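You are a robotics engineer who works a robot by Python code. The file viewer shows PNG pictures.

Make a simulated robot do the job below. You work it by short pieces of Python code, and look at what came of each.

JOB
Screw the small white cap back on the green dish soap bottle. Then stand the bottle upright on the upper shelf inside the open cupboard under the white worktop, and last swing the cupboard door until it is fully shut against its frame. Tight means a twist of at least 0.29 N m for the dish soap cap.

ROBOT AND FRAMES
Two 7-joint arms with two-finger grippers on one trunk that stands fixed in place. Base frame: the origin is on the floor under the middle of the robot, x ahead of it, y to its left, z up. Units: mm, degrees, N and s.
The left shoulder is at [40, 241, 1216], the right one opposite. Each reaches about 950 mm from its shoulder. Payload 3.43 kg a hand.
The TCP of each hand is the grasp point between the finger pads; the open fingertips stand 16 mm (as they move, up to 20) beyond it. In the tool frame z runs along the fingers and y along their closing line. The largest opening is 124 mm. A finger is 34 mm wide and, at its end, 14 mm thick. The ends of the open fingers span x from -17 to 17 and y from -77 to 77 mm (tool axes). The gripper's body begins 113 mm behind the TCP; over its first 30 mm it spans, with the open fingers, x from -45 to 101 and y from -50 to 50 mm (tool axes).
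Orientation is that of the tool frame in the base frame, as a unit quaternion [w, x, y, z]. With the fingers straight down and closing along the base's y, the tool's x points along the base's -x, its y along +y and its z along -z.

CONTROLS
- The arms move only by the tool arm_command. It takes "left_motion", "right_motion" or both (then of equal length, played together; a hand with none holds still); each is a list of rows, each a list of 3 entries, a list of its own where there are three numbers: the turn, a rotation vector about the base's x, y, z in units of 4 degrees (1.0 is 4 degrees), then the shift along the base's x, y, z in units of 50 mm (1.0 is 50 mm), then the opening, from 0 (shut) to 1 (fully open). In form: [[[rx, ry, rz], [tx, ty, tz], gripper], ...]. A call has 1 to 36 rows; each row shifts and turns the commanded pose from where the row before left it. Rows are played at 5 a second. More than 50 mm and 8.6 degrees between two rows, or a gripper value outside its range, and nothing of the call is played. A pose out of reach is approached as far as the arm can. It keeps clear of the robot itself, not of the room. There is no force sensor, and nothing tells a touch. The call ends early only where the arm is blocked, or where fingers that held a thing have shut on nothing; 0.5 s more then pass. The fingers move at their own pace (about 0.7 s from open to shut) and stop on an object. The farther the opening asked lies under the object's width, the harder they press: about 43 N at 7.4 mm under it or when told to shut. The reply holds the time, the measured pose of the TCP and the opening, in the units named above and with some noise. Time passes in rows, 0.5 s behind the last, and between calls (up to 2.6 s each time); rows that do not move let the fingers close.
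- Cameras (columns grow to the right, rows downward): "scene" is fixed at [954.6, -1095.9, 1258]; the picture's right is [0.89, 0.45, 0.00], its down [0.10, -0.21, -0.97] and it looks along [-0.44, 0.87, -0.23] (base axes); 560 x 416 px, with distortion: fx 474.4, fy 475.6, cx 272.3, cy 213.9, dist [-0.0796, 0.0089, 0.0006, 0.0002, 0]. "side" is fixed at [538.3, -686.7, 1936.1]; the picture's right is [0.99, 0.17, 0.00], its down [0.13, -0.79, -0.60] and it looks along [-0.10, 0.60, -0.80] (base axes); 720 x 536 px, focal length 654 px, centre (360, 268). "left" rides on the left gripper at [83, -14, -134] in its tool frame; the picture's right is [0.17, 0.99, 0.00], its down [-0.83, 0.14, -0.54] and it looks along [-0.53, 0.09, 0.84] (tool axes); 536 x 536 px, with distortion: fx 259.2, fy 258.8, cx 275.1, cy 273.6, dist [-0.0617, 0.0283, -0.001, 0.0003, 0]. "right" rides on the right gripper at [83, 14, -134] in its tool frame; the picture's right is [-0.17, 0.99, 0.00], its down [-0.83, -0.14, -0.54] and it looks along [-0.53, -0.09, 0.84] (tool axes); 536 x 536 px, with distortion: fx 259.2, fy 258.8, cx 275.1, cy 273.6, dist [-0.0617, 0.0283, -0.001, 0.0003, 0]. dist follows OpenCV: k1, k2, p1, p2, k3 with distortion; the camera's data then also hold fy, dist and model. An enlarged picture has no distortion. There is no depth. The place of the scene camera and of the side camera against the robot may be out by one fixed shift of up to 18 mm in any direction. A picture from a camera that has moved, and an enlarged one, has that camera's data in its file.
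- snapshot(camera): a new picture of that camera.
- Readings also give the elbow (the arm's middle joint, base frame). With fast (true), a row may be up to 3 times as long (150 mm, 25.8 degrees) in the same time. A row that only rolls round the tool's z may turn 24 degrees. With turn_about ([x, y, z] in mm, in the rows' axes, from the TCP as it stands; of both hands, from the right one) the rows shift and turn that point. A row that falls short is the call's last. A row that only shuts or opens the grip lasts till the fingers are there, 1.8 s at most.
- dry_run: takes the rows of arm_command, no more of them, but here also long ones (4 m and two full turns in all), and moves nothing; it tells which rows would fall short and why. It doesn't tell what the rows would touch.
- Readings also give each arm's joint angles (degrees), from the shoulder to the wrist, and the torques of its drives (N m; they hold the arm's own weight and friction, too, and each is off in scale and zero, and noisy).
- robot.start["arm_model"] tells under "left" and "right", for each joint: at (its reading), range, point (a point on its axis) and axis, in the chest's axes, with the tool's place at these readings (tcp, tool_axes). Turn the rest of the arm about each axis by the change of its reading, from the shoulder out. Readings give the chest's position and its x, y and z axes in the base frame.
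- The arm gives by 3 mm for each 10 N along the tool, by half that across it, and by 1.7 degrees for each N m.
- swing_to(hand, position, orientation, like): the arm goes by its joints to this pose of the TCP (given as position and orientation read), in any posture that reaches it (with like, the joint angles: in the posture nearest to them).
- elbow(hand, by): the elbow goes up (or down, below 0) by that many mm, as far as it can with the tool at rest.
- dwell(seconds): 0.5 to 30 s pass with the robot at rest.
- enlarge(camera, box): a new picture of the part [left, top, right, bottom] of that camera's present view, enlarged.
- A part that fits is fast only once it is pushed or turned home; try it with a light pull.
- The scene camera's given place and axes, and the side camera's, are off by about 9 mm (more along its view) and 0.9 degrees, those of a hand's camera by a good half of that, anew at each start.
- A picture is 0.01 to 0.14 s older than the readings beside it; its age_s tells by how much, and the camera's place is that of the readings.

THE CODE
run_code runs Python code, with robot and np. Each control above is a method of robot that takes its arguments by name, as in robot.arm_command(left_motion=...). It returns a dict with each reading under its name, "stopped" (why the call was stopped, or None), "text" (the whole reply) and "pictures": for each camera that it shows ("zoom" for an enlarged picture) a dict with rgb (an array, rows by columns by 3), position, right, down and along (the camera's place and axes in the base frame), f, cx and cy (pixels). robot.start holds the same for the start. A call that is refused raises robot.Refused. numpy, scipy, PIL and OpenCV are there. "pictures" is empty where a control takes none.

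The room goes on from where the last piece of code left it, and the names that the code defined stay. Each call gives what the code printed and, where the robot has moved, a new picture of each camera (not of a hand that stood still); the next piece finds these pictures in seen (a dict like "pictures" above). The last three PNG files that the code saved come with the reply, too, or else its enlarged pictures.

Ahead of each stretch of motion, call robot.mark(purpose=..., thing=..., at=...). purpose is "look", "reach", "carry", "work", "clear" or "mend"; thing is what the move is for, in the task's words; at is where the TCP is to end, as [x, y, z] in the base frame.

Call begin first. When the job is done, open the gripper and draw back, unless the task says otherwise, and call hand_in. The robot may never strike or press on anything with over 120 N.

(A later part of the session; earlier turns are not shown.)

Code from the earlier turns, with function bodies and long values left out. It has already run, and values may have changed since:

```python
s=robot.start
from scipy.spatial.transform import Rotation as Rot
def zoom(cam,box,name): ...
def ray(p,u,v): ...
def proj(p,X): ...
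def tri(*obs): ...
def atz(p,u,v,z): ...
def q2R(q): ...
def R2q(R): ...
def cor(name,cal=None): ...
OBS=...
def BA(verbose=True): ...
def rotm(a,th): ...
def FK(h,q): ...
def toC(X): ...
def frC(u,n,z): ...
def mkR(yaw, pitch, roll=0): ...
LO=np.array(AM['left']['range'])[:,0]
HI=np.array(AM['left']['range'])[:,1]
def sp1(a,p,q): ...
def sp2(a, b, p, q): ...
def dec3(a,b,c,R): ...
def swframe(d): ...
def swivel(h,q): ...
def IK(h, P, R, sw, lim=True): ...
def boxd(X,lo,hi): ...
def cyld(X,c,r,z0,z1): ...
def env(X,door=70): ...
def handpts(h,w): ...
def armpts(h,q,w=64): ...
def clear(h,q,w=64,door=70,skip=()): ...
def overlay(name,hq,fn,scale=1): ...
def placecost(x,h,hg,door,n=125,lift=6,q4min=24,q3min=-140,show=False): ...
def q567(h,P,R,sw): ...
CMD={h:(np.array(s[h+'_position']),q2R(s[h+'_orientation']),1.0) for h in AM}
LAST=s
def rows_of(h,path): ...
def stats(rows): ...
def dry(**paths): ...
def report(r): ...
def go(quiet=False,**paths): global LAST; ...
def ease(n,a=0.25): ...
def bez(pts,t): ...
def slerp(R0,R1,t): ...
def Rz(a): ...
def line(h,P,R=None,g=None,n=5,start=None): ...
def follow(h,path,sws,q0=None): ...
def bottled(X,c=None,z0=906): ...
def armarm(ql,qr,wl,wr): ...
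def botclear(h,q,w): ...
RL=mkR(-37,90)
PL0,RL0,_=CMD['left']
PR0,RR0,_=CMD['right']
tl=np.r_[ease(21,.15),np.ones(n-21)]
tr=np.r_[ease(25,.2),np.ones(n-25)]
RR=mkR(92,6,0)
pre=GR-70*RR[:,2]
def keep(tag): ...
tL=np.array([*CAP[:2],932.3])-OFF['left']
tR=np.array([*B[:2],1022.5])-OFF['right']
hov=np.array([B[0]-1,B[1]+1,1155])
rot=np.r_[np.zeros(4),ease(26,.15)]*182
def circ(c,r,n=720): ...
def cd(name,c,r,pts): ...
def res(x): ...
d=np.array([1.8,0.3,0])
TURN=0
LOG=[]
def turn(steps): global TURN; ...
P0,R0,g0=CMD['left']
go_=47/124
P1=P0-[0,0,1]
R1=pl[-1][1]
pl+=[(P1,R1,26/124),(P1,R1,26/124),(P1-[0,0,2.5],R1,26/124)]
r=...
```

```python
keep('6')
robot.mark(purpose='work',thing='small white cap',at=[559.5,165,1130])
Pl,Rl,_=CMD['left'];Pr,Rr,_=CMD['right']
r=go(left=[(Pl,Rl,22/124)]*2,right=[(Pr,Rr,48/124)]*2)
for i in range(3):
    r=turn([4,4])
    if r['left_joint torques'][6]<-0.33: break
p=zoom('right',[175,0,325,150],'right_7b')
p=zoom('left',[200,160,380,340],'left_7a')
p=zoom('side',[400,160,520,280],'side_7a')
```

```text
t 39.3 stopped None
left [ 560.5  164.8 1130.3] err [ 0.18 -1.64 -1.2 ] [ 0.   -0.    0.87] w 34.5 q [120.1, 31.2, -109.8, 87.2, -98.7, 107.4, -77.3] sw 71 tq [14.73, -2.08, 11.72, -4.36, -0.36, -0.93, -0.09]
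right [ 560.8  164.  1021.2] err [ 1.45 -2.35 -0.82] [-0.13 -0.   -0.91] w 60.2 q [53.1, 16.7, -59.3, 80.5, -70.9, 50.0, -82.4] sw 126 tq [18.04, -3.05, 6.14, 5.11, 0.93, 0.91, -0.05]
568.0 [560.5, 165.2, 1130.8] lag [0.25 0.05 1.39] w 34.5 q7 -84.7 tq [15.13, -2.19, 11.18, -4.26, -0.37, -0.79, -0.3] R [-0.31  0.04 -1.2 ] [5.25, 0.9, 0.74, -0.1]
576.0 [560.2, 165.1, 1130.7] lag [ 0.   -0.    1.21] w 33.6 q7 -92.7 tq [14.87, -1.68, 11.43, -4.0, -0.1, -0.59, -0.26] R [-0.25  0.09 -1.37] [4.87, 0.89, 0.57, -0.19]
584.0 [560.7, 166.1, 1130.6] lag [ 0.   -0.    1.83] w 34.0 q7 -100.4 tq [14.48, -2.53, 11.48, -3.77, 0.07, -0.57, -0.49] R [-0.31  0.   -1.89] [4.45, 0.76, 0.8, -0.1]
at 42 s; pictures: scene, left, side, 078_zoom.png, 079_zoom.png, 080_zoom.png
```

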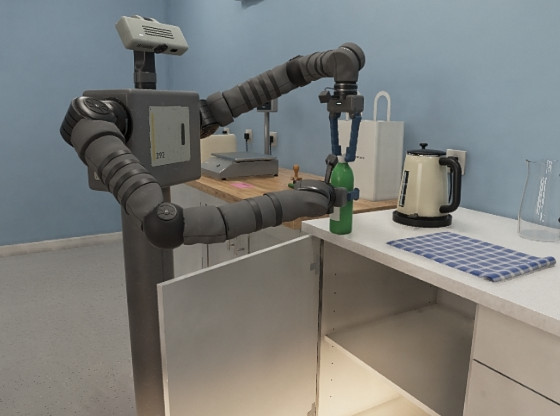

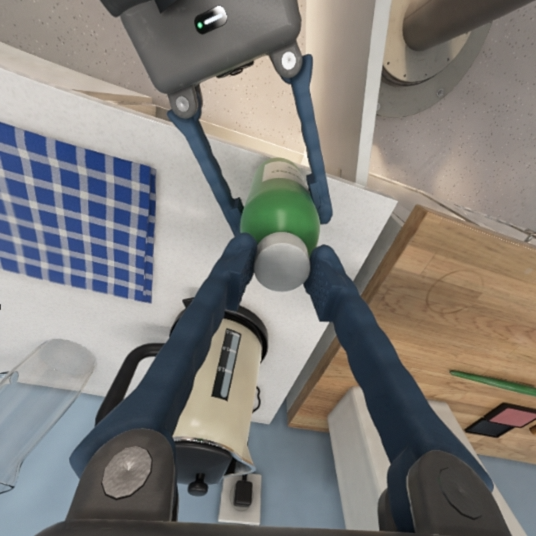

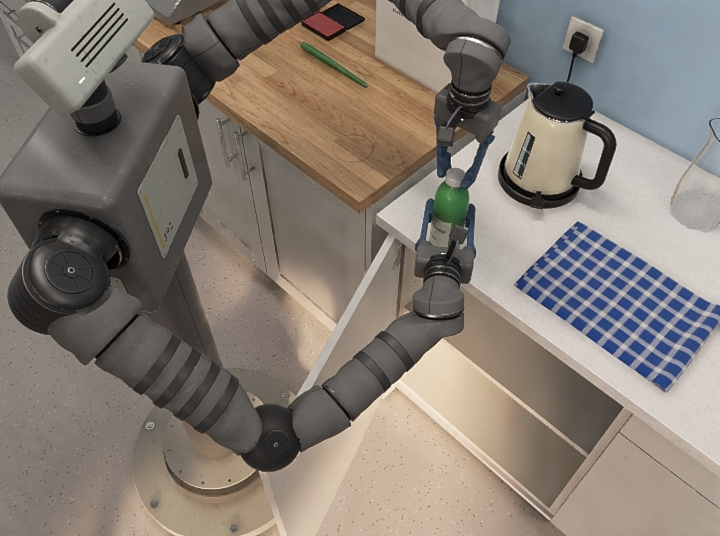

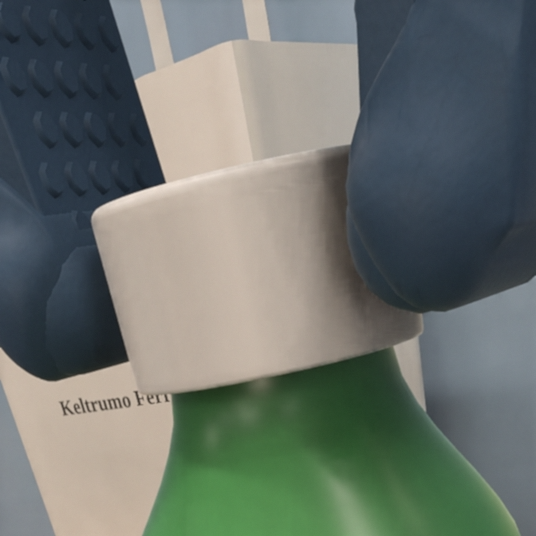

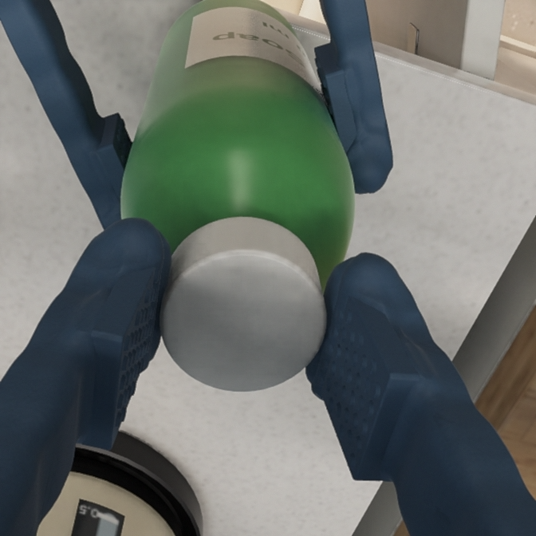

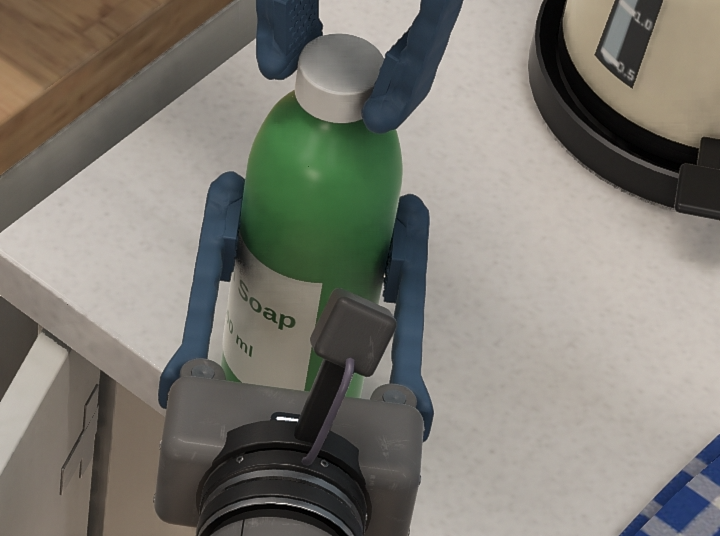

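```python
keep('7');report(LAST)
def jac(h,q):
    P,R,pts,ax=FK(h,q);return P,R,np.vstack([np.cross(ax,P-pts).T/1000,ax.T])
def sim(h,path,q0,k=0.0,mid=None,wts=np.ones(7)):
    q=np.array(q0,float);out=[];mid=(LO+HI)/2 if mid is None else mid
    for Pt,Rt,g in path:
        for it in range(6):
            P,R,J=jac(h,q);e=np.r_[(Pt-P)/1000,Rot.from_matrix(Rt@R.T).as_rotvec()]
            if it<3: e=e/(4-it)
            Wi=np.diag(1/wts);Jp=Wi@J.T@np.linalg.inv(J@Wi@J.T+1e-6*np.eye(6))
            q=q+np.degrees(Jp@e)
            if it==0: q=q+(np.eye(7)-Jp@J)@(k*(mid-q))
        out.append(q.copy())
    return out
n=28
p1l=[(bez([PL0,[480,250,1330],[627.5,258.6,1300],[627.5,258.6,1200],[627.5,258.6,975]],t),slerp(RL0,RL,a),1) for t,a in zip(ease(n),tl)]
p1r=[(bez([PR0,[470,-120,1180],pre-120*RR[:,2],pre],t),slerp(RR0,RR,a),1) for t,a in zip(ease(n),tr)]
p2l=line('left',tL,n=12,start=p1l[-1]);p2r=line('right',tR,n=12,start=p1r[-1])
p3l=[(bez([tL,tL+[0,0,150],tL+[0,0,270],tL+[-10,-15,270],hov+[0,0,45],hov],t),Rz(a)@RL,1) for t,a in zip(ease(30,.15),rot)]
for k in (0,0.01,0.03,0.1,0.5):
    Q=sim('left',p1l+p2l+p3l,s['left_joint angles'],k);Q2=sim('right',p1r+p2r,s['right_joint angles'],k)
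    print(k,[round(swivel('left',Q[i])) for i in (27,39,69)],[round(swivel('right',Q2[i])) for i in (27,39)],'seen 72 72 83 | 124 126')
```

```text
t 42.1 stopped None
left [ 560.7  166.1 1130.6] err [ 0.38 -0.34 -0.9 ] [ 0.   -0.    1.83] w 34.0 q [120.5, 31.3, -110.6, 87.2, -97.9, 106.7, -100.4] sw 70 tq [14.48, -2.53, 11.48, -3.77, 0.07, -0.57, -0.49]
right [ 559.5  164.9 1022.2] err [ 0.15 -1.45  0.18] [-0.31  0.   -1.89] w 60.2 q [52.9, 17.0, -59.5, 81.6, -71.5, 48.3, -80.6] sw 126 tq [18.28, -1.93, 6.43, 4.45, 0.76, 0.8, -0.1]
0 [70, 70, 78] [124, 126] seen 72 72 83 | 124 126
0.01 [70, 70, 74] [119, 120] seen 72 72 83 | 124 126
0.03 [69, 68, 69] [115, 117] seen 72 72 83 | 124 126
0.1 [65, 65, 64] [116, 117] seen 72 72 83 | 124 126
0.5 [65, 65, 63] [116, 117] seen 72 72 83 | 124 126
at 42 s; pictures: none, as the robot has not moved
```

```python
ang=np.radians(-35.0);U=np.array([np.cos(ang),np.sin(ang),0]);N=np.array([-np.sin(ang),np.cos(ang),0])
OBS['wtop']+=[('left_3',281,21,1.5),('left_5',379,66,1.5),('left_7',398,201,1.5)]
OBS['wood']+=[('left_5',408,34,2),('left_7',427,209,2)]
OBS['tA']+=[('left_6',161,116,1.5),('left_7',157,169,1.5)]
OBS['tB']+=[('left_6',96,252,1.5),('left_7',151,303,1.5),('left_3',405,290,1.5),('left_5',304,339,1.5)]
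PT=BA();W=np.array([*PT['wtop'][:2],0])
for k in PT: print(k,toC(PT[k]))
print('cap top now',atz(cor('side_7a'),340,64,1125),tri((cor('side_7a'),340,64),(cor('left_7a'),244,320)))
# shelf edge from the right hand's first stop
for uv in ((283,393),(330,420),(385,455)): print(toC(atz(cor('right_1'),*uv,PT['shL'][2])))
for nm,uv in (('side_r',(317,246)),('side_r',(14,0)),('scene_s',(435,414)),('right_c',(124,217)),('right_c',(283,0))): print(nm,toC(atz(cor(nm),*uv,PT['shL'][2])))
```

```text
scene [ 0.57  0.92  0.08  0.35 -0.59  3.74] [0.2  0.2  0.13 4.6  4.81 3.46]
side [-0.01 -0.06 -0.14 -4.38 -9.04 -7.  ] [0.19 0.14 0.16 3.15 4.12 3.21]
left [-0.18 -0.01  0.1  -3.64 -2.6   4.6 ] [0.12 0.15 0.16 1.21 1.08 1.24]
right [ 0.12 -0.22 -0.01 -5.87  3.84 -1.98] [0.17 0.14 0.17 1.2  1.31 1.35]
neck [ 561.58  165.37 1120.36] [0.64 0.64 0.9 ] [0.1, 0.9, 1.0, 0.8, 0.9]
cap [627.76 252.41 925.5 ] [0.58 0.82 0.93] [0.7, 0.4, 0.6, 2.1, 0.5, 0.4]
wtop [409.54 238.52 909.02] [0.76 1.01 1.27] [0.4, 0.2, 0.8, 3.1, 0.8, 1.6, 0.1]
wbot [410.29 238.4  879.67] [0.95 1.6  1.75] [1.7, 1.0, 0.8]
tA [703.02 100.63 912.01] [1.08 1.01 1.63] [2.8, 1.4, 1.2, 1.3, 1.6, 1.0, 1.4]
tB [831.99 292.37 909.1 ] [1.82 1.69 2.28] [0.5, 1.2, 0.7, 0.9, 0.4, 0.3, 0.5]
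tC [971.14 -87.36 913.27] [2.18 2.57 2.77] [0.3, 0.3, 0.8]
dO [ 296.97 -320.87  876.31] [1.39 1.6  2.06] [0.3, 0.3, 0.4, 0.4]
dI [ 312.53 -324.92  876.48] [1.41 1.6  2.05] [0.4, 0.4, 0.6, 1.5]
hT [ 270.29 -268.29  841.54] [1.38 1.58 2.46] [0.5, 0.8, 0.9]
shL [484.06 274.09 522.95] [1.75 3.69 3.62] [0.1, 0.1]
dBO [ 295.54 -319.09  157.88] [ 3.77  9.4  35.84] [0.5, 0.8]
wood [372.61 264.66 908.83] [1.51 1.93 2.05] [5.0, 2.2, 2.4, 9.5, 2.3]
hole1 [504.99 305.87 662.37] [1.13 2.3  1.92] [0.1, 0.4, 0.5]
hole2 [504.89 306.63 597.14] [1.3  2.76 2.61] [0.1, 0.2]
hole3 [505.1  305.54 533.56] [1.44 2.99 2.87] [0.0, 0.0]
drw [947.98 -87.93 733.3 ] [1.85 1.83 2.36] [0.9, 0.4, 1.0]
dHI [455.63 207.74 874.83] [1.01 1.87 1.8 ] [0.6, 0.5, 1.0]
[array([1.26, 2.66]), array([-1.26,  2.34]), array([ 2.14, -0.8 ]), array([-0.95,  4.7 ]), array([1.18, 0.35]), array([ 0.72, -0.97]), array([ 2.55, -2.55]), array([-0.99, -1.33]), array([-0.63,  0.47])]
neck [ 166.5    27.29 1120.36]
cap [170.79 136.54 925.5 ]
wtop [  0.     0.   909.02]
wbot [  0.67   0.33 879.67]
tA [319.49  55.39 912.01]
tB [315.16 286.42 909.1 ]
tC [646.95  55.17 913.27]
dO [ 228.63 -522.79  876.31]
dI [ 243.7  -517.18  876.48]
hT [ 176.62 -495.03  841.54]
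shL [ 40.64  71.88 522.95]
dBO [ 226.44 -522.15  157.88]
wood [-45.25   0.23 908.83]
hole1 [ 39.56 109.92 662.37]
hole2 [ 39.04 110.48 597.14]
hole3 [ 39.84 109.71 533.56]
drw [628.31  41.43 733.3 ]
dHI [ 55.4    1.23 874.83]
cap top now [ 559.12  164.75 1125.  ] (array([ 559.18,  164.7 , 1125.09]), array([0.07, 0.07]))
[ 46.23  72.63 522.95]
[168.81  75.98 522.95]
[286.87  73.23 522.95]
side_r [605.56  72.18 522.95]
side_r [382.86  74.97 522.95]
scene_s [560.99  71.94 522.95]
right_c [602.65  73.93 522.95]
right_c [198.19  70.19 522.95]
at 42 s; pictures: none, as the robot has not moved
```

```python
del OBS['wood']
HINGE=np.array([40.6,42.])
def env(X,door=70):
    C=toC(X);a=np.radians(door);d1=np.array([np.cos(a),-np.sin(a)]);d2=np.array([np.sin(a),np.cos(a)])
    Dd=np.stack([(C[:,:2]-HINGE)@d1,(C[:,:2]-HINGE)@d2,C[:,2]],1)
    return dict(top=boxd(C,[0,0,879],[1500,640,909.5]),rail=boxd(C,[20,42,861],[620,600,879]),lw=boxd(C,[20,42,0],[40,600,879]),rw=boxd(C,[603,41,0],[1500,600,879]),
      shelf=boxd(C,[38,72,505],[605,580,523]),door=boxd(Dd,[0,-17,100],[598,0,876.5]),handle=boxd(Dd,[540,-62,700],[562,-17,843]),wood=boxd(C,[-1500,0,866],[-45,640,909]),
      kettle=cyld(X,[737,400],88,906,1150),trunk=boxd(X,[-130,-150,1020],[130,150,1310]),col=cyld(X,[0,0],70,0,1100))
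HG=152;PIT=38
_t=np.linspace(0,2*np.pi,16,endpoint=False)
BP=np.array([(r*np.cos(t),r*np.sin(t),z) for r,z in ((32,0),(32,30),(32,60),(32,90),(32,120),(32,158),(27,175),(17.5,200),(17.5,216)) for t in _t])
def botenv(P):
    e=env(BP+np.array(P)-[0,0,HG]);k=min(e,key=lambda k:e[k].min());return round(e[k].min()),k
def cl(u,n,zb,yaw,sw,pit=None):
    Q=[q for q in IK('left',frC(u,n,zb+HG),mkR(yaw,pit or PIT,180),sw,False) if q[0]>0 and q[5]>0]
    if not Q: return (-999,),None
    return clear('left',Q[0],skip=('trunk',)),Q[0]
for pit in (34,36,38,40):
  for n_ in (125,135):
    best=max(((cl(u,n_,521,yaw,62,pit),u,yaw) for u in range(200,300,5) for yaw in range(45,62,2)),key=lambda x:x[0][0][0] if x[0][1] is not None and x[0][1][3]>27 else -999)
    print(pit,n_,best,cl(best[1],n_,535,best[2],62,pit)[0])
PIT=36
for zb in (700,660,630,600,570,550,535,523):
    print(zb,[(lambda c:(c[0][0],c[0][1][:1] if c[1] is not None else '',botenv(frC(255,n_,zb+HG))[0]))(cl(255,n_,zb,53,62)) for n_ in (-60,-30,0,30,60,90,110,125)])
```

```text
34 125 (((13.8, 'door', 'fore'), array([  61.26,   -6.49, -129.04,   29.28, -157.35,   89.38,  -75.68])), 220, 61) (18.8, 'top', 'fore')
34 135 (((13.9, 'door', 'fore'), array([  61.26,   -5.71, -128.57,   29.05, -157.98,   86.85,  -76.  ])), 225, 59) (11.9, 'top', 'fore')
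36 125 (((20.3, 'door', 'fore'), array([  61.87,   -6.44, -128.64,   28.85, -154.85,   87.58,  -76.43])), 225, 61) (17.0, 'top', 'fore')
36 135 (((16.9, 'top', 'fore'), array([  61.6 ,   -6.16, -128.23,   27.55, -155.88,   81.42,  -77.61])), 245, 55) (10.5, 'top', 'fore')
38 125 (((22.2, 'top', 'fore'), array([  62.1 ,   -7.03, -128.33,   27.01, -152.63,   82.19,  -78.33])), 245, 57) (15.5, 'top', 'fore')
38 135 (((13.3, 'top', 'fore'), array([  62.33,   -5.81, -127.82,   27.74, -153.8 ,   78.36,  -78.79])), 255, 53) (6.8, 'top', 'fore')
40 125 (((18.0, 'top', 'fore'), array([  62.77,   -6.75, -127.92,   27.02, -150.49,   79.14,  -79.62])), 255, 55) (12.4, 'top', 'fore')
40 135 (((9.1, 'top', 'fore'), array([  62.88,   -5.71, -127.42,   27.25, -151.37,   75.11,  -80.42])), 265, 51) (3.9, 'top', 'fore')
700 [(43.6, 't', 34), (21.9, 't', 5), (8.8, 't', -10), (-7.1, 't', -10), (-20.8, 't', -10), (-24.2, 't', -10), (-24.2, 't', -10), (-24.2, 't', -10)]
660 [(61.9, 'd', 43), (56.9, 't', 13), (39.5, 't', 3), (21.7, 't', -3), (4.7, 't', -3), (-9.8, 't', -3), (-15.3, 't', -3), (-19.3, 't', -3)]
630 [(54.8, 'd', 54), (63.9, 'd', 35), (63.9, 't', 29), (37.4, 't', 15), (7.4, 't', 15), (-13.6, 't', 15), (-24.0, 't', 15), (-24.0, 't', 15)]
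600 [(44.4, 'd', 76), (54.5, 'd', 64), (63.6, 'd', 51), (44.2, 't', 45), (21.6, 't', 45), (4.4, 't', 45), (-7.9, 't', 45), (-8.3, 't', 45)]
570 [(33.2, 'd', 102), (39.2, 'd', 85), (45.0, 'd', 62), (50.7, 'd', 48), (45.9, 't', 47), (28.2, 't', 47), (21.7, 't', 47), (15.5, 't', 47)]
550 [(19.8, 'd', 104), (26.9, 'd', 75), (32.3, 'd', 49), (36.6, 'd', 29), (40.5, 'd', 27), (40.8, 't', 27), (26.3, 't', 27), (15.8, 't', 27)]
535 [(10.2, 'd', 101), (15.7, 'd', 72), (21.0, 'd', 42), (25.8, 'd', 16), (30.2, 'd', 12), (31.9, 'd', 12), (28.5, 't', 12), (19.1, 't', 12)]
523 [(0.1, 'd', 100), (6.5, 'd', 70), (12.4, 'd', 40), (17.0, 'd', 10), (19.3, 'd', 0), (21.1, 'd', 0), (21.9, 'd', 0), (22.1, 'd', 0)]
at 42 s; pictures: none, as the robot has not moved
```

```python
PIT=37;B=np.array([559.2,164.7,1125.])
P0,R0,_=CMD['left']
def route(psi):
    G=np.array([*B[:2],909+HG]);RG=mkR(psi,PIT,180)
    p=[(P0+(G-P0)*t,slerp(R0,RG,t),.8) for t in np.linspace(0,1,7)[1:]]
    for u,n_,zb,yaw in ((166,26,925,psi),(220,-55,925,psi),(250,-58,830,(psi*2+57)/3),(255,-58,730,(psi+114)/3),(255,-50,640,57),(250,0,585,57),(245,60,550,57),(240,110,533,57),(240,128,528,57),(240,128,519,57)):
        p.append((frC(u,n_,zb+HG),mkR(yaw,PIT,180),.4))
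    return p
for psi in (15,30,45,57):
    p=route(psi);print(psi,robot.dry_run(left_motion=rows_of('left',p))['text'])
    Q=sim('left',p,LAST['left_joint angles']);print([(round(swivel('left',q)),round(q[4]),round(q[5])) for q in Q])
def doorP(a,rho,off,z):
    a=np.radians(a);piv=np.array([35.,34.]);c=piv+rho*np.array([np.cos(a),-np.sin(a)])-(8+off)*np.array([np.sin(a),np.cos(a)])
    return frC(c[0],c[1],z)
for rho in (330,400):
  for a,yaw,pit in ((70,0,60),(70,20,60),(70,40,60),(70,40,50),(35,40,50),(35,60,45),(0,45,40),(0,60,35)):
    R=mkR(yaw,pit,0);P=doorP(a,rho,20,800)
    print(rho,a,yaw,pit,P.round(),[(lambda q: None if q is None else (q[[1,3,4,5,6]].round().astype(int).tolist(),clear('right',q,0,door=a-8)))(q567('right',P,R,sw)) for sw in (90,125)])
```

```text
15 left hand would fall short: row 9, 10, 11, 12, 13, 14, 15, 16 (row 9: the arm would meet the other arm; short by 20.0 mm and 3.0 degrees; another posture of the arm reaches the last pose)
[(68, -104, 102), (66, -111, 98), (63, -120, 95), (60, -130, 92), (56, -143, 91), (51, -157, 92), (52, -154, 92), (49, -149, 97), (48, -149, 104), (50, -148, 108), (53, -145, 109), (54, -148, 102), (54, -149, 93), (54, -149, 86), (55, -148, 83), (56, -148, 81)]
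30 left hand would fall short: row 9, 10, 11, 12, 13, 14, 15, 16 (row 9: the arm would meet the other arm; short by 43.0 mm and 4.0 degrees; another posture of the arm reaches the last pose)
[(67, -104, 103), (64, -111, 101), (60, -119, 99), (56, -127, 98), (52, -137, 98), (46, -147, 100), (46, -145, 100), (45, -140, 104), (45, -141, 106), (47, -142, 107), (50, -141, 107), (51, -144, 99), (51, -145, 91), (50, -145, 85), (51, -144, 82), (52, -144, 80)]
45 left hand would fall short: row 9, 10, 11, 12, 13, 14, 15, 16 (row 9: the arm would meet the other arm; short by 55.0 mm and 2.0 degrees; another posture of the arm reaches the last pose)
[(66, -104, 105), (63, -110, 103), (58, -117, 103), (54, -124, 103), (48, -131, 104), (43, -137, 106), (43, -136, 107), (41, -131, 111), (43, -134, 109), (45, -137, 108), (47, -138, 105), (48, -141, 98), (48, -142, 90), (48, -142, 84), (48, -141, 81), (49, -141, 79)]
57 left hand would fall short: row 9, 10, 11, 12, 13, 14, 15, 16 (row 9: the arm would meet the other arm; short by 66.0 mm and 0.0 degrees; another posture of the arm reaches the last pose)
[(66, -104, 106), (62, -109, 105), (57, -115, 106), (52, -121, 107), (46, -126, 109), (41, -131, 112), (40, -130, 112), (38, -125, 116), (41, -129, 113), (43, -133, 109), (46, -137, 104), (47, -139, 97), (46, -140, 90), (46, -140, 83), (47, -140, 80), (47, -139, 79)]
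330 70 0 60 [345. -65. 800.] [([23, 135, -193, 117, 83], (43.1, 'trunk', 'wrist')), ([29, 135, -220, 135, 39], (43.2, 'trunk', 'wrist'))]
330 70 20 60 [345. -65. 800.] [([32, 138, -191, 100, 67], (42.6, 'door', 'fing')), ([37, 138, -206, 113, 29], (42.5, 'door', 'fing'))]
330 70 40 60 [345. -65. 800.] [([42, 138, -182, 81, 48], (43.6, 'door', 'fing')), ([42, 138, -189, 97, 9], (43.6, 'door', 'fing'))]
330 70 40 50 [345. -65. 800.] [([46, 139, -199, 76, 54], (43.2, 'door', 'fing')), ([46, 139, -194, 80, 16], (43.2, 'door', 'fing'))]
330 35 40 50 [544. -73. 800.] [([43, 111, -160, 51, 35], (43.3, 'door', 'fing')), ([36, 111, -165, 71, -3], (43.3, 'door', 'fing'))]
330 35 60 45 [544. -73. 800.] [([47, 104, -125, 33, -6], (42.9, 'door', 'fing')), ([37, 104, -138, 63, -36], (42.9, 'door', 'fing'))]
330 0 45 40 [712.  34. 800.] [([19, 68, -129, 25, 16], (40.0, 'top', 'fing')), ([15, 68, -142, 44, -14], (39.9, 'top', 'fing'))]
330 0 60 35 [712.  34. 800.] [([18, 58, -65, 23, -58], (41.5, 'door', 'fing')), ([15, 58, -108, 43, -56], (41.5, 'door', 'fing'))]
400 70 0 60 [ 327. -133.  800.] [([37, 143, -201, 116, 77], (25.1, 'trunk', 'wrist')), ([42, 143, -220, 127, 37], (25.2, 'trunk', 'wrist'))]
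400 70 20 60 [ 327. -133.  800.] [([49, 145, -197, 96, 60], (36.0, 'trunk', 'wrist')), ([47, 145, -203, 105, 22], (36.0, 'trunk', 'wrist'))]
400 70 40 60 [ 327. -133.  800.] [([59, 143, -182, 75, 37], (53.3, 'door', 'fing')), ([48, 143, -184, 91, -3], (53.3, 'door', 'fing'))]
400 70 40 50 [ 327. -133.  800.] [([64, 143, -195, 64, 41], (52.9, 'door', 'fing')), ([49, 143, -183, 72, -1], (52.9, 'door', 'fing'))]
400 35 40 50 [ 568. -139.  800.] [([50, 107, -148, 44, 21], (53.1, 'door', 'fing')), ([39, 107, -156, 69, -14], (53.1, 'door', 'fing'))]
400 35 60 45 [ 568. -139.  800.] [([52, 98, -106, 34, -30], (52.6, 'door', 'fing')), ([39, 98, -130, 65, -49], (52.6, 'door', 'fing'))]
400 0 45 40 [769.  -6. 800.] [([15, 51, -93, 23, -23], (39.9, 'top', 'fing')), ([12, 51, -124, 41, -34], (39.9, 'top', 'fing'))]
400 0 60 35 [769.  -6. 800.] [([10, 33, -47, 39, -88], (46.5, 'top', 'fing')), ([8, 33, -91, 49, -82], (46.5, 'top', 'fing'))]
at 42 s; pictures: scene, side
```

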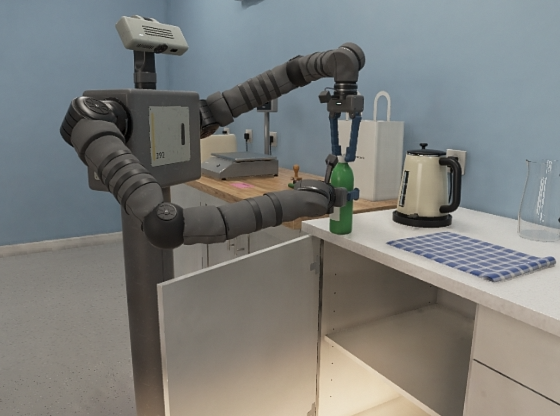

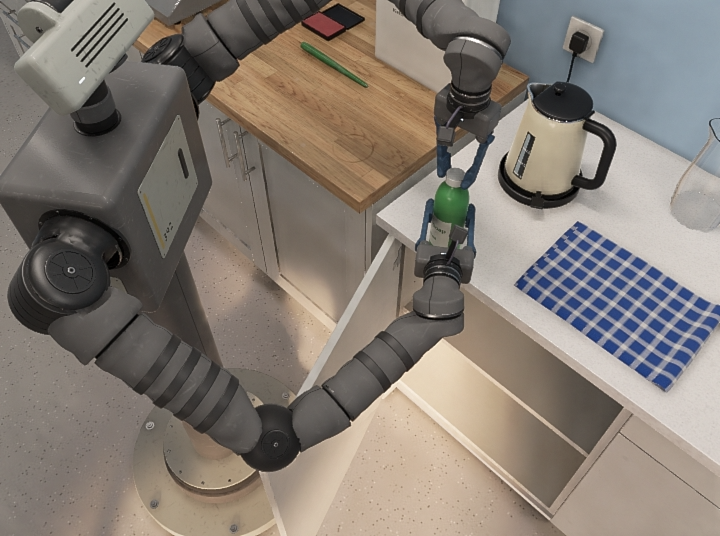

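```python
PSI=35;G=np.array([*B[:2],909+HG])+[0,1,1];RG=mkR(PSI,PIT,180)
Pl,Rl,gl=CMD['left'];Pr,Rr,gr=CMD['right']
RW=mkR(72,48,0);PW=doorP(70,305,70,850)
n=22
pr=[(Pr,Rr,gr)]*2+[(Pr,Rr,95/124)]*3
for i,t in enumerate(ease(n,.2)):
    a=np.clip((t-.12)/.8,0,1);a=a*a*(3-2*a)
    pr.append((bez([Pr,Pr+[5,-150,10],[520,-50,1030],[PW[0]+10,PW[1]-10,1010],PW+[0,0,110],PW],t),slerp(Rr,RW,a),95/124*(1-np.clip((t-.3)/.3,0,1))))
pl=[(Pl,Rl,96/124)]*7
for t in ease(20,.3): pl.append((Pl+(G-Pl)*t**1.5,slerp(Rl,RG,t),96/124))
QL=sim('left',pl,LAST['left_joint angles']);QR=sim('right',pr,LAST['right_joint angles'])
def bottled(X,c=None,z0=909):
    c=B if c is None else c
    return np.minimum(cyld(X,c,32,z0,z0+178),cyld(X,c,18,z0,z0+216))
for i in range(4,len(pl)):
    print(i,pl[i][0].round(),clear('left',QL[i],96),botclear('left',QL[i],96),'|',pr[i][0].round(),QR[i].round(),clear('right',QR[i],pr[i][2]*124),botclear('right',QR[i],pr[i][2]*124),armarm(QL[i],QR[i],96,pr[i][2]*124))
print(stats(rows_of('left',pl)),stats(rows_of('right',pr)))
print(robot.dry_run(left_motion=rows_of('left',pl),right_motion=rows_of('right',pr))['text'])
rt=route(PSI)[6:]
print(robot.dry_run(left_motion=rows_of('left',pl[4:]+rt),right_motion=rows_of('right',pr[4:]+[pr[-1]]*len(rt)))['text'])
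for q,p in zip(sim('left',rt,QL[-1]),rt): print(q.round(),clear('left',q),botenv(p[0]),armarm(q,QR[-1],64,0))
```

```text
4 [ 560.  166. 1132.] (93.7, 'trunk', 'upper') (30, 'fing') | [ 559.  166. 1022.] [ 53.  16. -59.  80. -71.  51. -84.] (68.7, 'trunk', 'upper') (15, 'fing') (72, 'fing', 'cam')
5 [ 560.  166. 1132.] (93.7, 'trunk', 'upper') (30, 'fing') | [ 559.  162. 1022.] [ 53.  17. -59.  80. -70.  52. -84.] (69.7, 'trunk', 'upper') (16, 'fing') (74, 'fing', 'fing')
6 [ 560.  166. 1132.] (93.7, 'trunk', 'upper') (30, 'fing') | [ 560.  148. 1023.] [ 53.  19. -59.  81. -70.  52. -84.] (72.6, 'trunk', 'upper') (16, 'fing') (74, 'fing', 'fing')
7 [ 560.  166. 1131.] (93.7, 'trunk', 'upper') (30, 'fing') | [ 559.  126. 1025.] [ 52.  21. -58.  83. -69.  54. -85.] (77.0, 'trunk', 'upper') (20, 'fing') (74, 'fing', 'fing')
8 [ 560.  166. 1131.] (93.5, 'trunk', 'upper') (30, 'fing') | [ 556.   98. 1026.] [ 51.  25. -57.  85. -68.  55. -86.] (82.7, 'trunk', 'upper') (34, 'fing') (74, 'fing', 'fing')
9 [ 560.  166. 1131.] (93.1, 'trunk', 'upper') (30, 'fing') | [ 548.   68. 1027.] [ 50.  29. -55.  89. -67.  56. -86.] (89.3, 'trunk', 'upper') (54, 'fing') (84, 'fing', 'fing')
10 [ 560.  166. 1129.] (92.6, 'trunk', 'upper') (30, 'fing') | [ 535.   42. 1027.] [ 49.  34. -55.  94. -68.  56. -84.] (96.1, 'trunk', 'upper') (74, 'fing') (99, 'fing', 'fing')
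11 [ 560.  166. 1128.] (92.0, 'trunk', 'upper') (28, 'fing') | [ 518.   21. 1025.] [ 48.  38. -55.  99. -69.  54. -80.] (103.0, 'trunk', 'upper') (93, 'fing') (117, 'fing', 'fing')
12 [ 560.  166. 1125.] (91.2, 'trunk', 'upper') (25, 'fing') | [ 497.    4. 1023.] [ 48.  44. -56. 106. -71.  51. -74.] (109.6, 'trunk', 'upper') (110, 'fing') (137, 'fing', 'fing')
13 [ 560.  166. 1121.] (90.2, 'trunk', 'upper') (22, 'fing') | [ 474.   -9. 1019.] [ 49.  48. -58. 113. -75.  48. -65.] (115.6, 'trunk', 'upper') (129, 'fing') (160, 'fing', 'fing')
14 [ 560.  166. 1117.] (89.0, 'trunk', 'upper') (19, 'fing') | [ 449.  -18. 1014.] [ 50.  53. -61. 120. -82.  44. -55.] (119.6, 'door', 'fing') (150, 'fing') (156, 'cam', 'cam')
15 [ 560.  166. 1112.] (87.7, 'trunk', 'upper') (17, 'fing') | [ 423.  -25. 1007.] [ 52.  57. -64. 126. -91.  43. -43.] (110.8, 'door', 'fing') (172, 'fing') (149, 'cam', 'cam')
16 [ 560.  166. 1107.] (86.2, 'trunk', 'upper') (16, 'fing') | [398. -29. 999.] [  54.   59.  -67.  133. -102.   43.  -30.] (101.5, 'door', 'fing') (194, 'fing') (144, 'cam', 'cam')
17 [ 560.  166. 1101.] (84.5, 'trunk', 'upper') (16, 'fing') | [374. -32. 988.] [  55.   60.  -69.  138. -114.   47.  -19.] (90.2, 'door', 'fing') (215, 'fing') (139, 'cam', 'cam')
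18 [ 560.  166. 1096.] (82.5, 'trunk', 'upper') (16, 'fing') | [353. -32. 976.] [  54.   59.  -71.  143. -126.   52.  -10.] (78.6, 'door', 'fing') (230, 'fing') (137, 'cam', 'cam')
19 [ 560.  166. 1090.] (80.2, 'trunk', 'upper') (16, 'fing') | [335. -32. 961.] [  54.   58.  -73.  146. -135.   58.   -4.] (69.0, 'door', 'fing') (243, 'fing') (135, 'cam', 'cam')
20 [ 560.  166. 1083.] (77.5, 'trunk', 'upper') (16, 'fing') | [321. -31. 944.] [  53.   56.  -75.  148. -143.   63.   -0.] (61.2, 'door', 'fing') (253, 'fing') (133, 'cam', 'cam')
21 [ 559.  166. 1077.] (74.8, 'trunk', 'upper') (15, 'fing') | [312. -30. 923.] [  51.   55.  -77.  148. -150.   66.    2.] (55.3, 'door', 'fing') (260, 'fing') (133, 'cam', 'cam')
22 [ 559.  166. 1072.] (72.2, 'trunk', 'upper') (14, 'fing') | [306. -29. 901.] [  48.   54.  -80.  147. -155.   67.    2.] (52.8, 'door', 'fing') (264, 'fing') (134, 'cam', 'cam')
23 [ 559.  166. 1068.] (70.0, 'trunk', 'upper') (14, 'fing') | [304. -28. 880.] [  46.   53.  -81.  146. -158.   65.    2.] (50.4, 'door', 'fing') (267, 'fing') (136, 'cam', 'cam')
24 [ 559.  166. 1064.] (68.4, 'trunk', 'upper') (14, 'fing') | [304. -28. 864.] [  44.   53.  -82.  144. -159.   63.    2.] (46.5, 'door', 'fing') (269, 'fing') (138, 'cam', 'cam')
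25 [ 559.  166. 1063.] (67.4, 'trunk', 'upper') (14, 'fing') | [303. -28. 854.] [  43.   53.  -83.  143. -160.   61.    2.] (44.3, 'door', 'fing') (271, 'fing') (140, 'cam', 'cam')
26 [ 559.  166. 1062.] (67.0, 'trunk', 'upper') (14, 'fing') | [303. -28. 850.] [  42.   53.  -83.  142. -161.   61.    2.] (43.8, 'door', 'fing') (272, 'fing') (140, 'cam', 'cam')
(27, np.float64(4.2), np.float64(6.4)) (27, np.float64(4.9), np.float64(31.0))
right hand would fall short: row 20, 21 (row 20: joint 4 at its end (1 is at the shoulder); short by 13.0 mm and 2.0 degrees; another posture of the arm reaches the last pose)
right hand would fall short: row 16, 17, 18, 19, 20 (row 16: joint 4 at its end (1 is at the shoulder); short by 13.0 mm and 2.0 degrees; another posture of the arm reaches the last pose)
[ 128.   15. -130.  120. -142.  102.  -76.] (67.8, 'trunk', 'upper') (16, 'top') (146, 'cam', 'cam')
[ 125.    2. -124.  109. -137.  106.  -77.] (44.8, 'trunk', 'upper') (28, 'top') (104, 'cam', 'cam')
[ 112.   -7. -129.   95. -139.  107.  -72.] (29.8, 'trunk', 'upper') (26, 'top') (102, 'wrist', 'cam')
[  99.  -13. -134.   81. -140.  107.  -68.] (20.3, 'trunk', 'upper') (26, 'top') (86, 'wrist', 'cam')
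[  85.  -17. -139.   62. -141.  106.  -67.] (13.4, 'trunk', 'upper') (40, 'top') (90, 'fore', 'cam')
[  77.  -13. -141.   54. -143.   99.  -67.] (18.7, 'trunk', 'upper') (65, 'rail') (116, 'fore', 'cam')
[  72.  -10. -141.   45. -144.   91.  -69.] (24.8, 'trunk', 'upper') (27, 'shelf') (152, 'fore', 'cam')
[  68.   -7. -140.   37. -144.   84.  -71.] (29.2, 'trunk', 'upper') (10, 'shelf') (171, 'elbow', 'cam')
[  66.   -7. -139.   33. -143.   82.  -73.] (19.7, 'top', 'fore') (5, 'shelf') (169, 'elbow', 'cam')
[  64.   -8. -139.   28. -143.   80.  -75.] (23.8, 'top', 'fore') (-4, 'shelf') (158, 'elbow', 'cam')
at 42 s; pictures: scene, side
```

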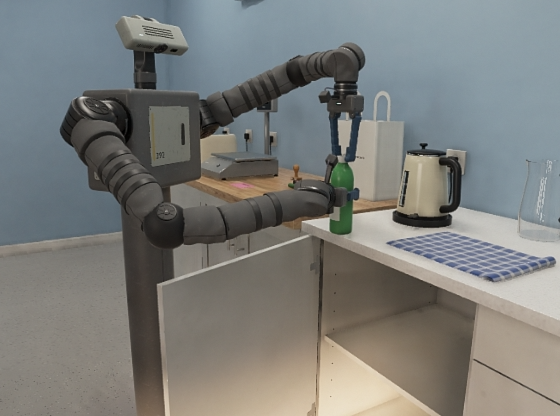

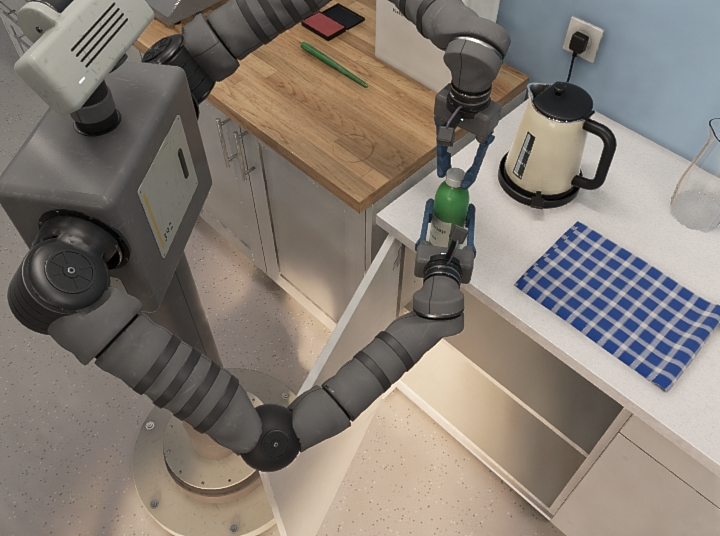

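```python
PW=doorP(70,300,55,838)
def sm(x): x=np.clip(x,0,1);return x*x*(3-2*x)
pr=[(Pr,Rr,gr)]*2+[(Pr,Rr,95/124)]*3
for i,t in enumerate(ease(n,.2)):
    R=mkR(92-14*sm((t-.45)/.55),6+42*sm((t-.12)/.85),0)
    pr.append((bez([Pr,Pr+[5,-150,10],[530,-40,1010],[PW[0]+5,PW[1]+5,975],PW+[0,10,100],PW],t),R,95/124*(1-np.clip((t-.25)/.2,0,1))))
QR=sim('right',pr,LAST['right_joint angles'])
for i in range(8,len(pl)):
    print(i,pr[i][0].round(),QR[i].round(),clear('right',QR[i],pr[i][2]*124),botclear('right',QR[i],pr[i][2]*124),armarm(QL[i],QR[i],96,pr[i][2]*124))
print(robot.dry_run(left_motion=rows_of('left',pl),right_motion=rows_of('right',pr))['text'])
print(robot.dry_run(left_motion=rows_of('left',pl[4:]+rt),right_motion=rows_of('right',pr[4:]+[pr[-1]]*len(rt)))['text'])
def pushpose(a,extra=0):
    t=1-a/70;R=mkR(78-22*t,48-14*t,0);rho=300+50*t;z=838-38*t
    H=handpts('right',0);off=60
    for _ in range(6):
        P=doorP(a,rho,off,z);d=env(P+H[:,:3]@R.T,a)['door']-H[:,3];off-=d.min()
    return doorP(a,rho,off-extra,z),R,0,off,H[d.argmin()]
pp=[pushpose(a) for a in range(70,-1,-10)]
for a,x,q in zip(range(70,-1,-10),pp,sim('right',[x[:3] for x in pp],QR[-1])): print(a,x[0].round(),round(x[3],1),x[4],q.round(),clear('right',q,0,a,skip=('door',)))
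print(robot.dry_run(right_motion=rows_of('right',pr[4:]+[x[:3] for x in pp]))['text'])
for q,p in zip(sim('left',rt,QL[-1]),rt): print(armarm(q,QR[-1],64,0))
```

```text
8 [ 557.   99. 1024.] [ 51.  25. -57.  85. -68.  56. -86.] (82.3, 'trunk', 'upper') (34, 'fing') (76, 'fing', 'fing')
9 [ 550.   70. 1023.] [ 50.  28. -55.  88. -67.  57. -87.] (88.4, 'trunk', 'upper') (53, 'fing') (86, 'fing', 'fing')
10 [ 538.   45. 1020.] [ 49.  32. -55.  91. -67.  57. -87.] (94.4, 'trunk', 'upper') (71, 'fing') (101, 'fing', 'fing')
11 [ 522.   26. 1015.] [ 48.  36. -55.  96. -68.  57. -85.] (100.2, 'trunk', 'upper') (86, 'fing') (119, 'fing', 'fing')
12 [ 503.   11. 1010.] [ 48.  41. -56. 101. -70.  56. -82.] (105.7, 'trunk', 'upper') (103, 'fing') (142, 'fing', 'fing')
13 [ 481.   -1. 1003.] [ 48.  44. -58. 106. -72.  54. -77.] (110.7, 'trunk', 'upper') (123, 'fing') (166, 'cam', 'cam')
14 [457.  -9. 995.] [ 49.  48. -60. 111. -76.  53. -72.] (108.7, 'door', 'fing') (147, 'fing') (157, 'cam', 'cam')
15 [432. -15. 986.] [ 50.  51. -62. 117. -81.  51. -65.] (92.9, 'door', 'fing') (166, 'fing') (148, 'cam', 'cam')
16 [408. -19. 976.] [ 51.  54. -66. 123. -88.  49. -56.] (78.8, 'door', 'fing') (183, 'fing') (139, 'cam', 'cam')
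17 [386. -21. 965.] [ 52.  56. -69. 128. -98.  48. -45.] (67.0, 'door', 'fing') (200, 'fing') (133, 'cam', 'cam')
18 [365. -22. 952.] [  53.   56.  -71.  133. -109.   49.  -35.] (54.3, 'door', 'fing') (214, 'fing') (128, 'cam', 'cam')
19 [349. -22. 938.] [  52.   56.  -73.  137. -120.   52.  -25.] (44.0, 'door', 'fing') (227, 'fing') (125, 'cam', 'cam')
20 [336. -22. 922.] [  51.   55.  -75.  139. -129.   56.  -18.] (37.8, 'door', 'fing') (237, 'fing') (123, 'cam', 'cam')
21 [327. -23. 904.] [  50.   54.  -77.  141. -137.   59.  -14.] (35.9, 'door', 'fing') (244, 'fing') (122, 'cam', 'cam')
22 [322. -24. 884.] [  48.   53.  -78.  140. -143.   60.  -11.] (35.0, 'door', 'fing') (250, 'fing') (123, 'cam', 'cam')
23 [320. -25. 865.] [  46.   53.  -79.  139. -146.   60.  -10.] (29.8, 'door', 'fing') (255, 'fing') (125, 'cam', 'cam')
24 [319. -26. 851.] [  44.   53.  -80.  138. -148.   58.  -10.] (25.7, 'door', 'fing') (259, 'fing') (128, 'cam', 'cam')
25 [319. -27. 841.] [  43.   53.  -80.  137. -148.   57.  -10.] (22.2, 'door', 'fing') (261, 'fing') (131, 'cam', 'cam')
26 [319. -27. 838.] [  43.   53.  -80.  137. -148.   57.  -10.] (20.7, 'door', 'body') (262, 'fing') (132, 'cam', 'cam')
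every row is in reach
every row is in reach
70 [342. -33. 838.] 31.7 [ -5.  22. -65.   9.] [  45.   53.  -80.  134. -143.   55.  -14.] (120.5, 'trunk', 'upper')
60 [401. -57. 833.] 22.2 [ -5.  22. -65.   9.] [  46.   55.  -78.  125. -131.   48.  -20.] (108.8, 'handle', 'body')
50 [458. -69. 827.] 18.9 [10.  7. 11.  7.] [  48.   53.  -76.  116. -122.   43.  -27.] (95.8, 'handle', 'body')
40 [513. -72. 822.] 20.7 [10.  7. 11.  7.] [  49.   49.  -75.  107. -115.   41.  -32.] (93.8, 'handle', 'body')
30 [569. -64. 816.] 22.1 [10.  7. 11.  7.] [  50.   44.  -74.   97. -110.   39.  -36.] (106.2, 'handle', 'body')
20 [625. -46. 811.] 23.0 [10.  7. 11.  7.] [  51.   37.  -72.   85. -106.   38.  -40.] (100.3, 'trunk', 'upper')
10 [678. -18. 805.] 23.2 [10.  7. 11.  7.] [  53.   28.  -70.   73. -103.   36.  -44.] (75.8, 'top', 'fing')
0 [727.  20. 800.] 22.8 [10.  7. 11.  7.] [ 54.  17. -68.  57. -99.  34. -50.] (49.6, 'top', 'fing')
every row is in reach
(139, 'cam', 'cam')
(95, 'cam', 'cam')
(98, 'wrist', 'cam')
(67, 'wrist', 'body')
(72, 'fore', 'cam')
(98, 'fore', 'cam')
(136, 'fore', 'cam')
(165, 'fore', 'cam')
(166, 'elbow', 'cam')
(155, 'elbow', 'cam')
at 42 s; pictures: scene, side
```

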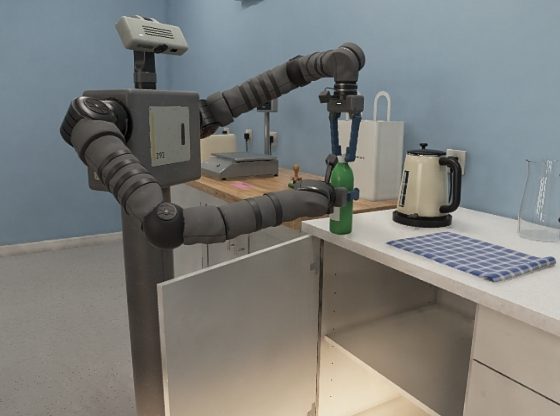

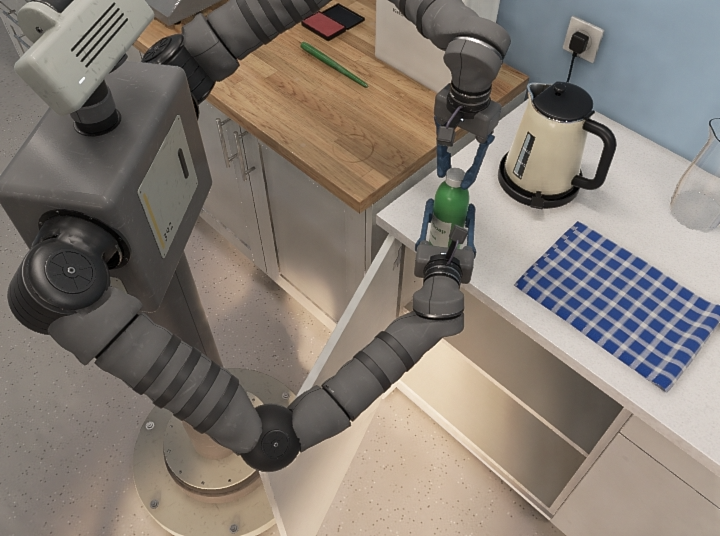

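```python
robot.mark(purpose='reach',thing='green dish soap bottle (left hand); the right hand lets go and goes to the cupboard door',at=G.round().tolist())
r=go(left=pl,right=pr)
p=zoom('scene',[300,135,400,245],'scene_8a')
p=zoom('side',[400,160,520,280],'side_8a')
```

```text
t 49.2 stopped None
left [ 559.2  164.4 1060.6] err [ 0.  -1.3 -1.4] [-0.04 -0.09  0.09] w 95.9 q [126.7, 14.2, -131.0, 119.7, -143.5, 101.8, -73.6] sw 45 tq [12.67, 0.29, 7.25, -3.6, -0.62, 0.3, 0.15]
right [320.7 -27.  837.8] err [ 1.48  0.18 -0.2 ] [ 0.16 -0.15  0.12] w 0.0 q [43.2, 52.7, -80.8, 136.4, -147.7, 55.9, -10.5] sw 103 tq [9.54, 3.64, 5.65, 4.1, 0.01, -0.79, 0.01]
at 49 s; pictures: scene, right, left, side, 095_zoom.png, 096_zoom.png
```

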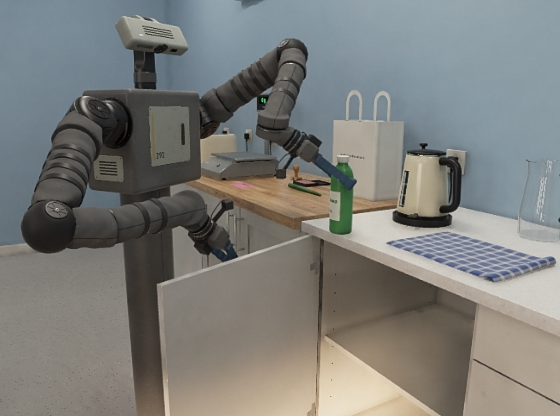

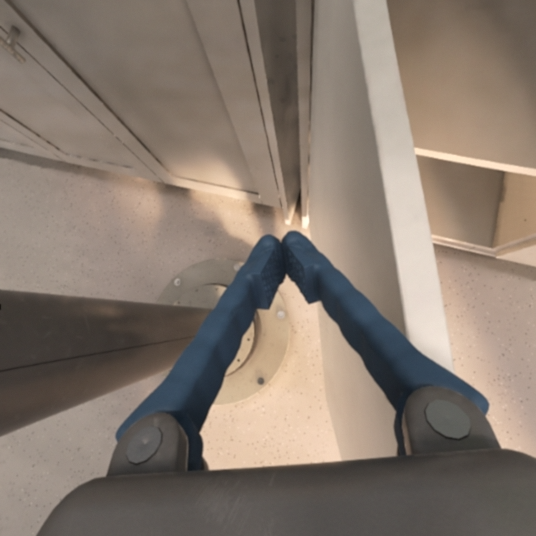

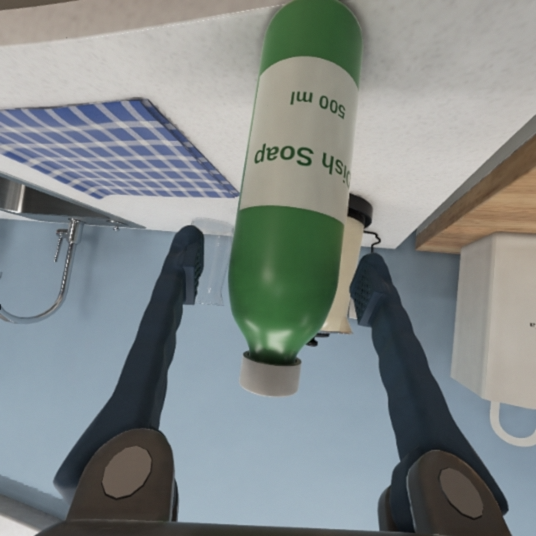

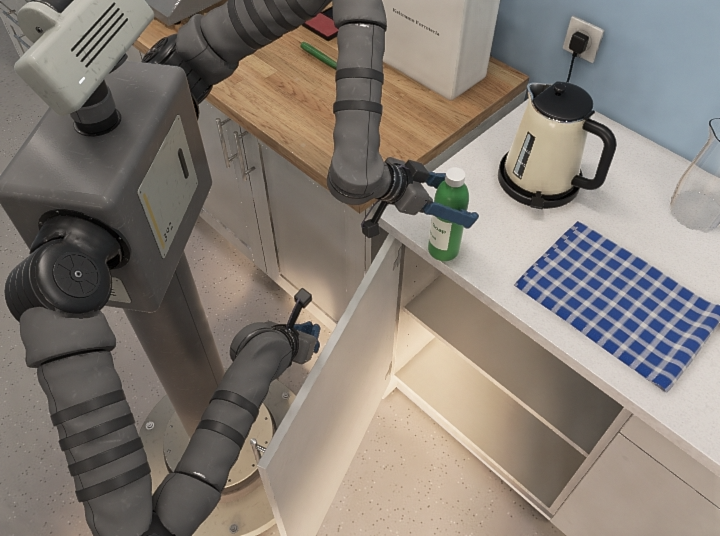

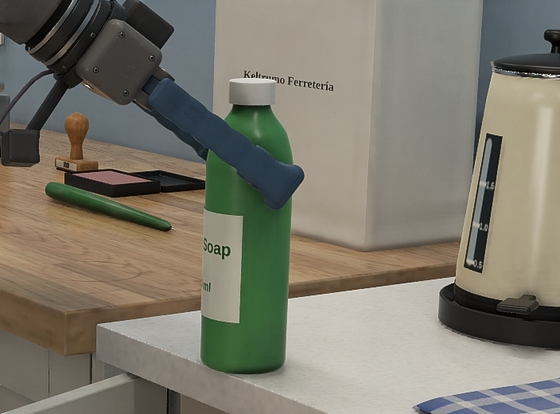

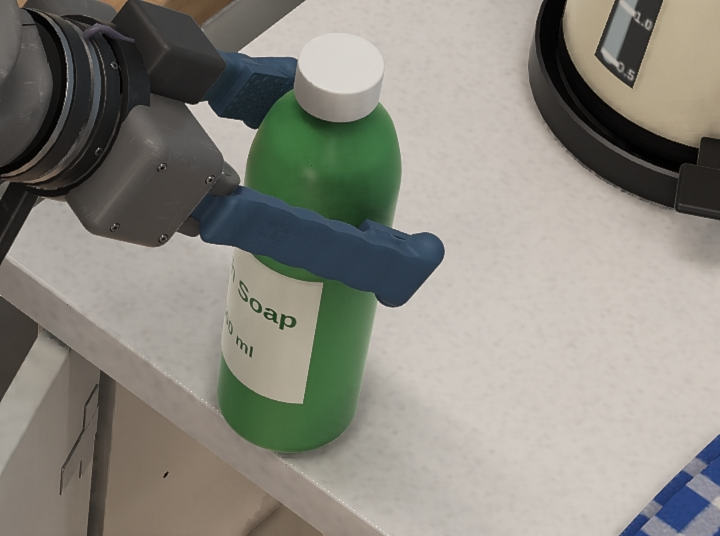

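```python
keep('8');print(tri((cor('side_8a'),340.5,63),(cor('scene_8a'),253.5,81)))
Pl,Rl,_=CMD['left'];gg=48/124
robot.mark(purpose='reach',thing='green dish soap bottle',at=[559,165,1061])
r=go(left=[(Pl,Rl,76/124),(Pl,Rl,gg),(Pl,Rl,gg)])
robot.mark(purpose='carry',thing='green dish soap bottle',at=frC(240,130,523+HG).round().tolist())
r=go(left=[(Pl+[0,0,z]-N*d,Rl,gg) for z,d in ((3,0),(9,0),(15,1),(19,3))])
p=zoom('scene',[300,135,400,245],'scene_9a')
```

```text
(array([ 559.56,  166.31, 1124.26]), array([0.3, 0.3]))
t 50.5 stopped None
left [ 559.1  164.6 1060.7] err [-0.1 -1.1 -1.3] [-0.11 -0.22  0.02] w 62.5 q [126.7, 14.2, -131.0, 119.8, -143.5, 101.8, -73.5] sw 45 tq [12.58, 0.57, 7.82, -3.84, -0.62, 0.06, 0.1]
right [320.8 -27.2 837.6] err [ 1.58 -0.02 -0.4 ] [ 0.06 -0.19  0.02] w 0.0 q [43.3, 52.7, -80.8, 136.4, -147.7, 55.9, -10.5] sw 103 tq [9.09, 3.13, 5.67, 4.21, -0.09, -0.7, -0.01]
t 51.7 stopped None
left [ 558.3  163.2 1079.8] err [ 0.82 -0.04 -1.2 ] [-0.18  0.03  0.02] w 62.5 q [128.9, 14.6, -129.9, 119.8, -141.4, 102.0, -75.5] sw 44 tq [14.26, 0.57, 8.86, -4.65, -1.19, 0.5, 0.13]
right [320.9 -27.1 837.5] err [ 1.68  0.08 -0.5 ] [ 0.06 -0.19  0.02] w 0.0 q [43.3, 52.7, -80.8, 136.3, -147.7, 55.9, -10.5] sw 103 tq [9.1, 3.44, 5.8, 4.22, -0.11, -0.71, 0.03]
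at 52 s; pictures: scene, left, side, 100_zoom.png
```

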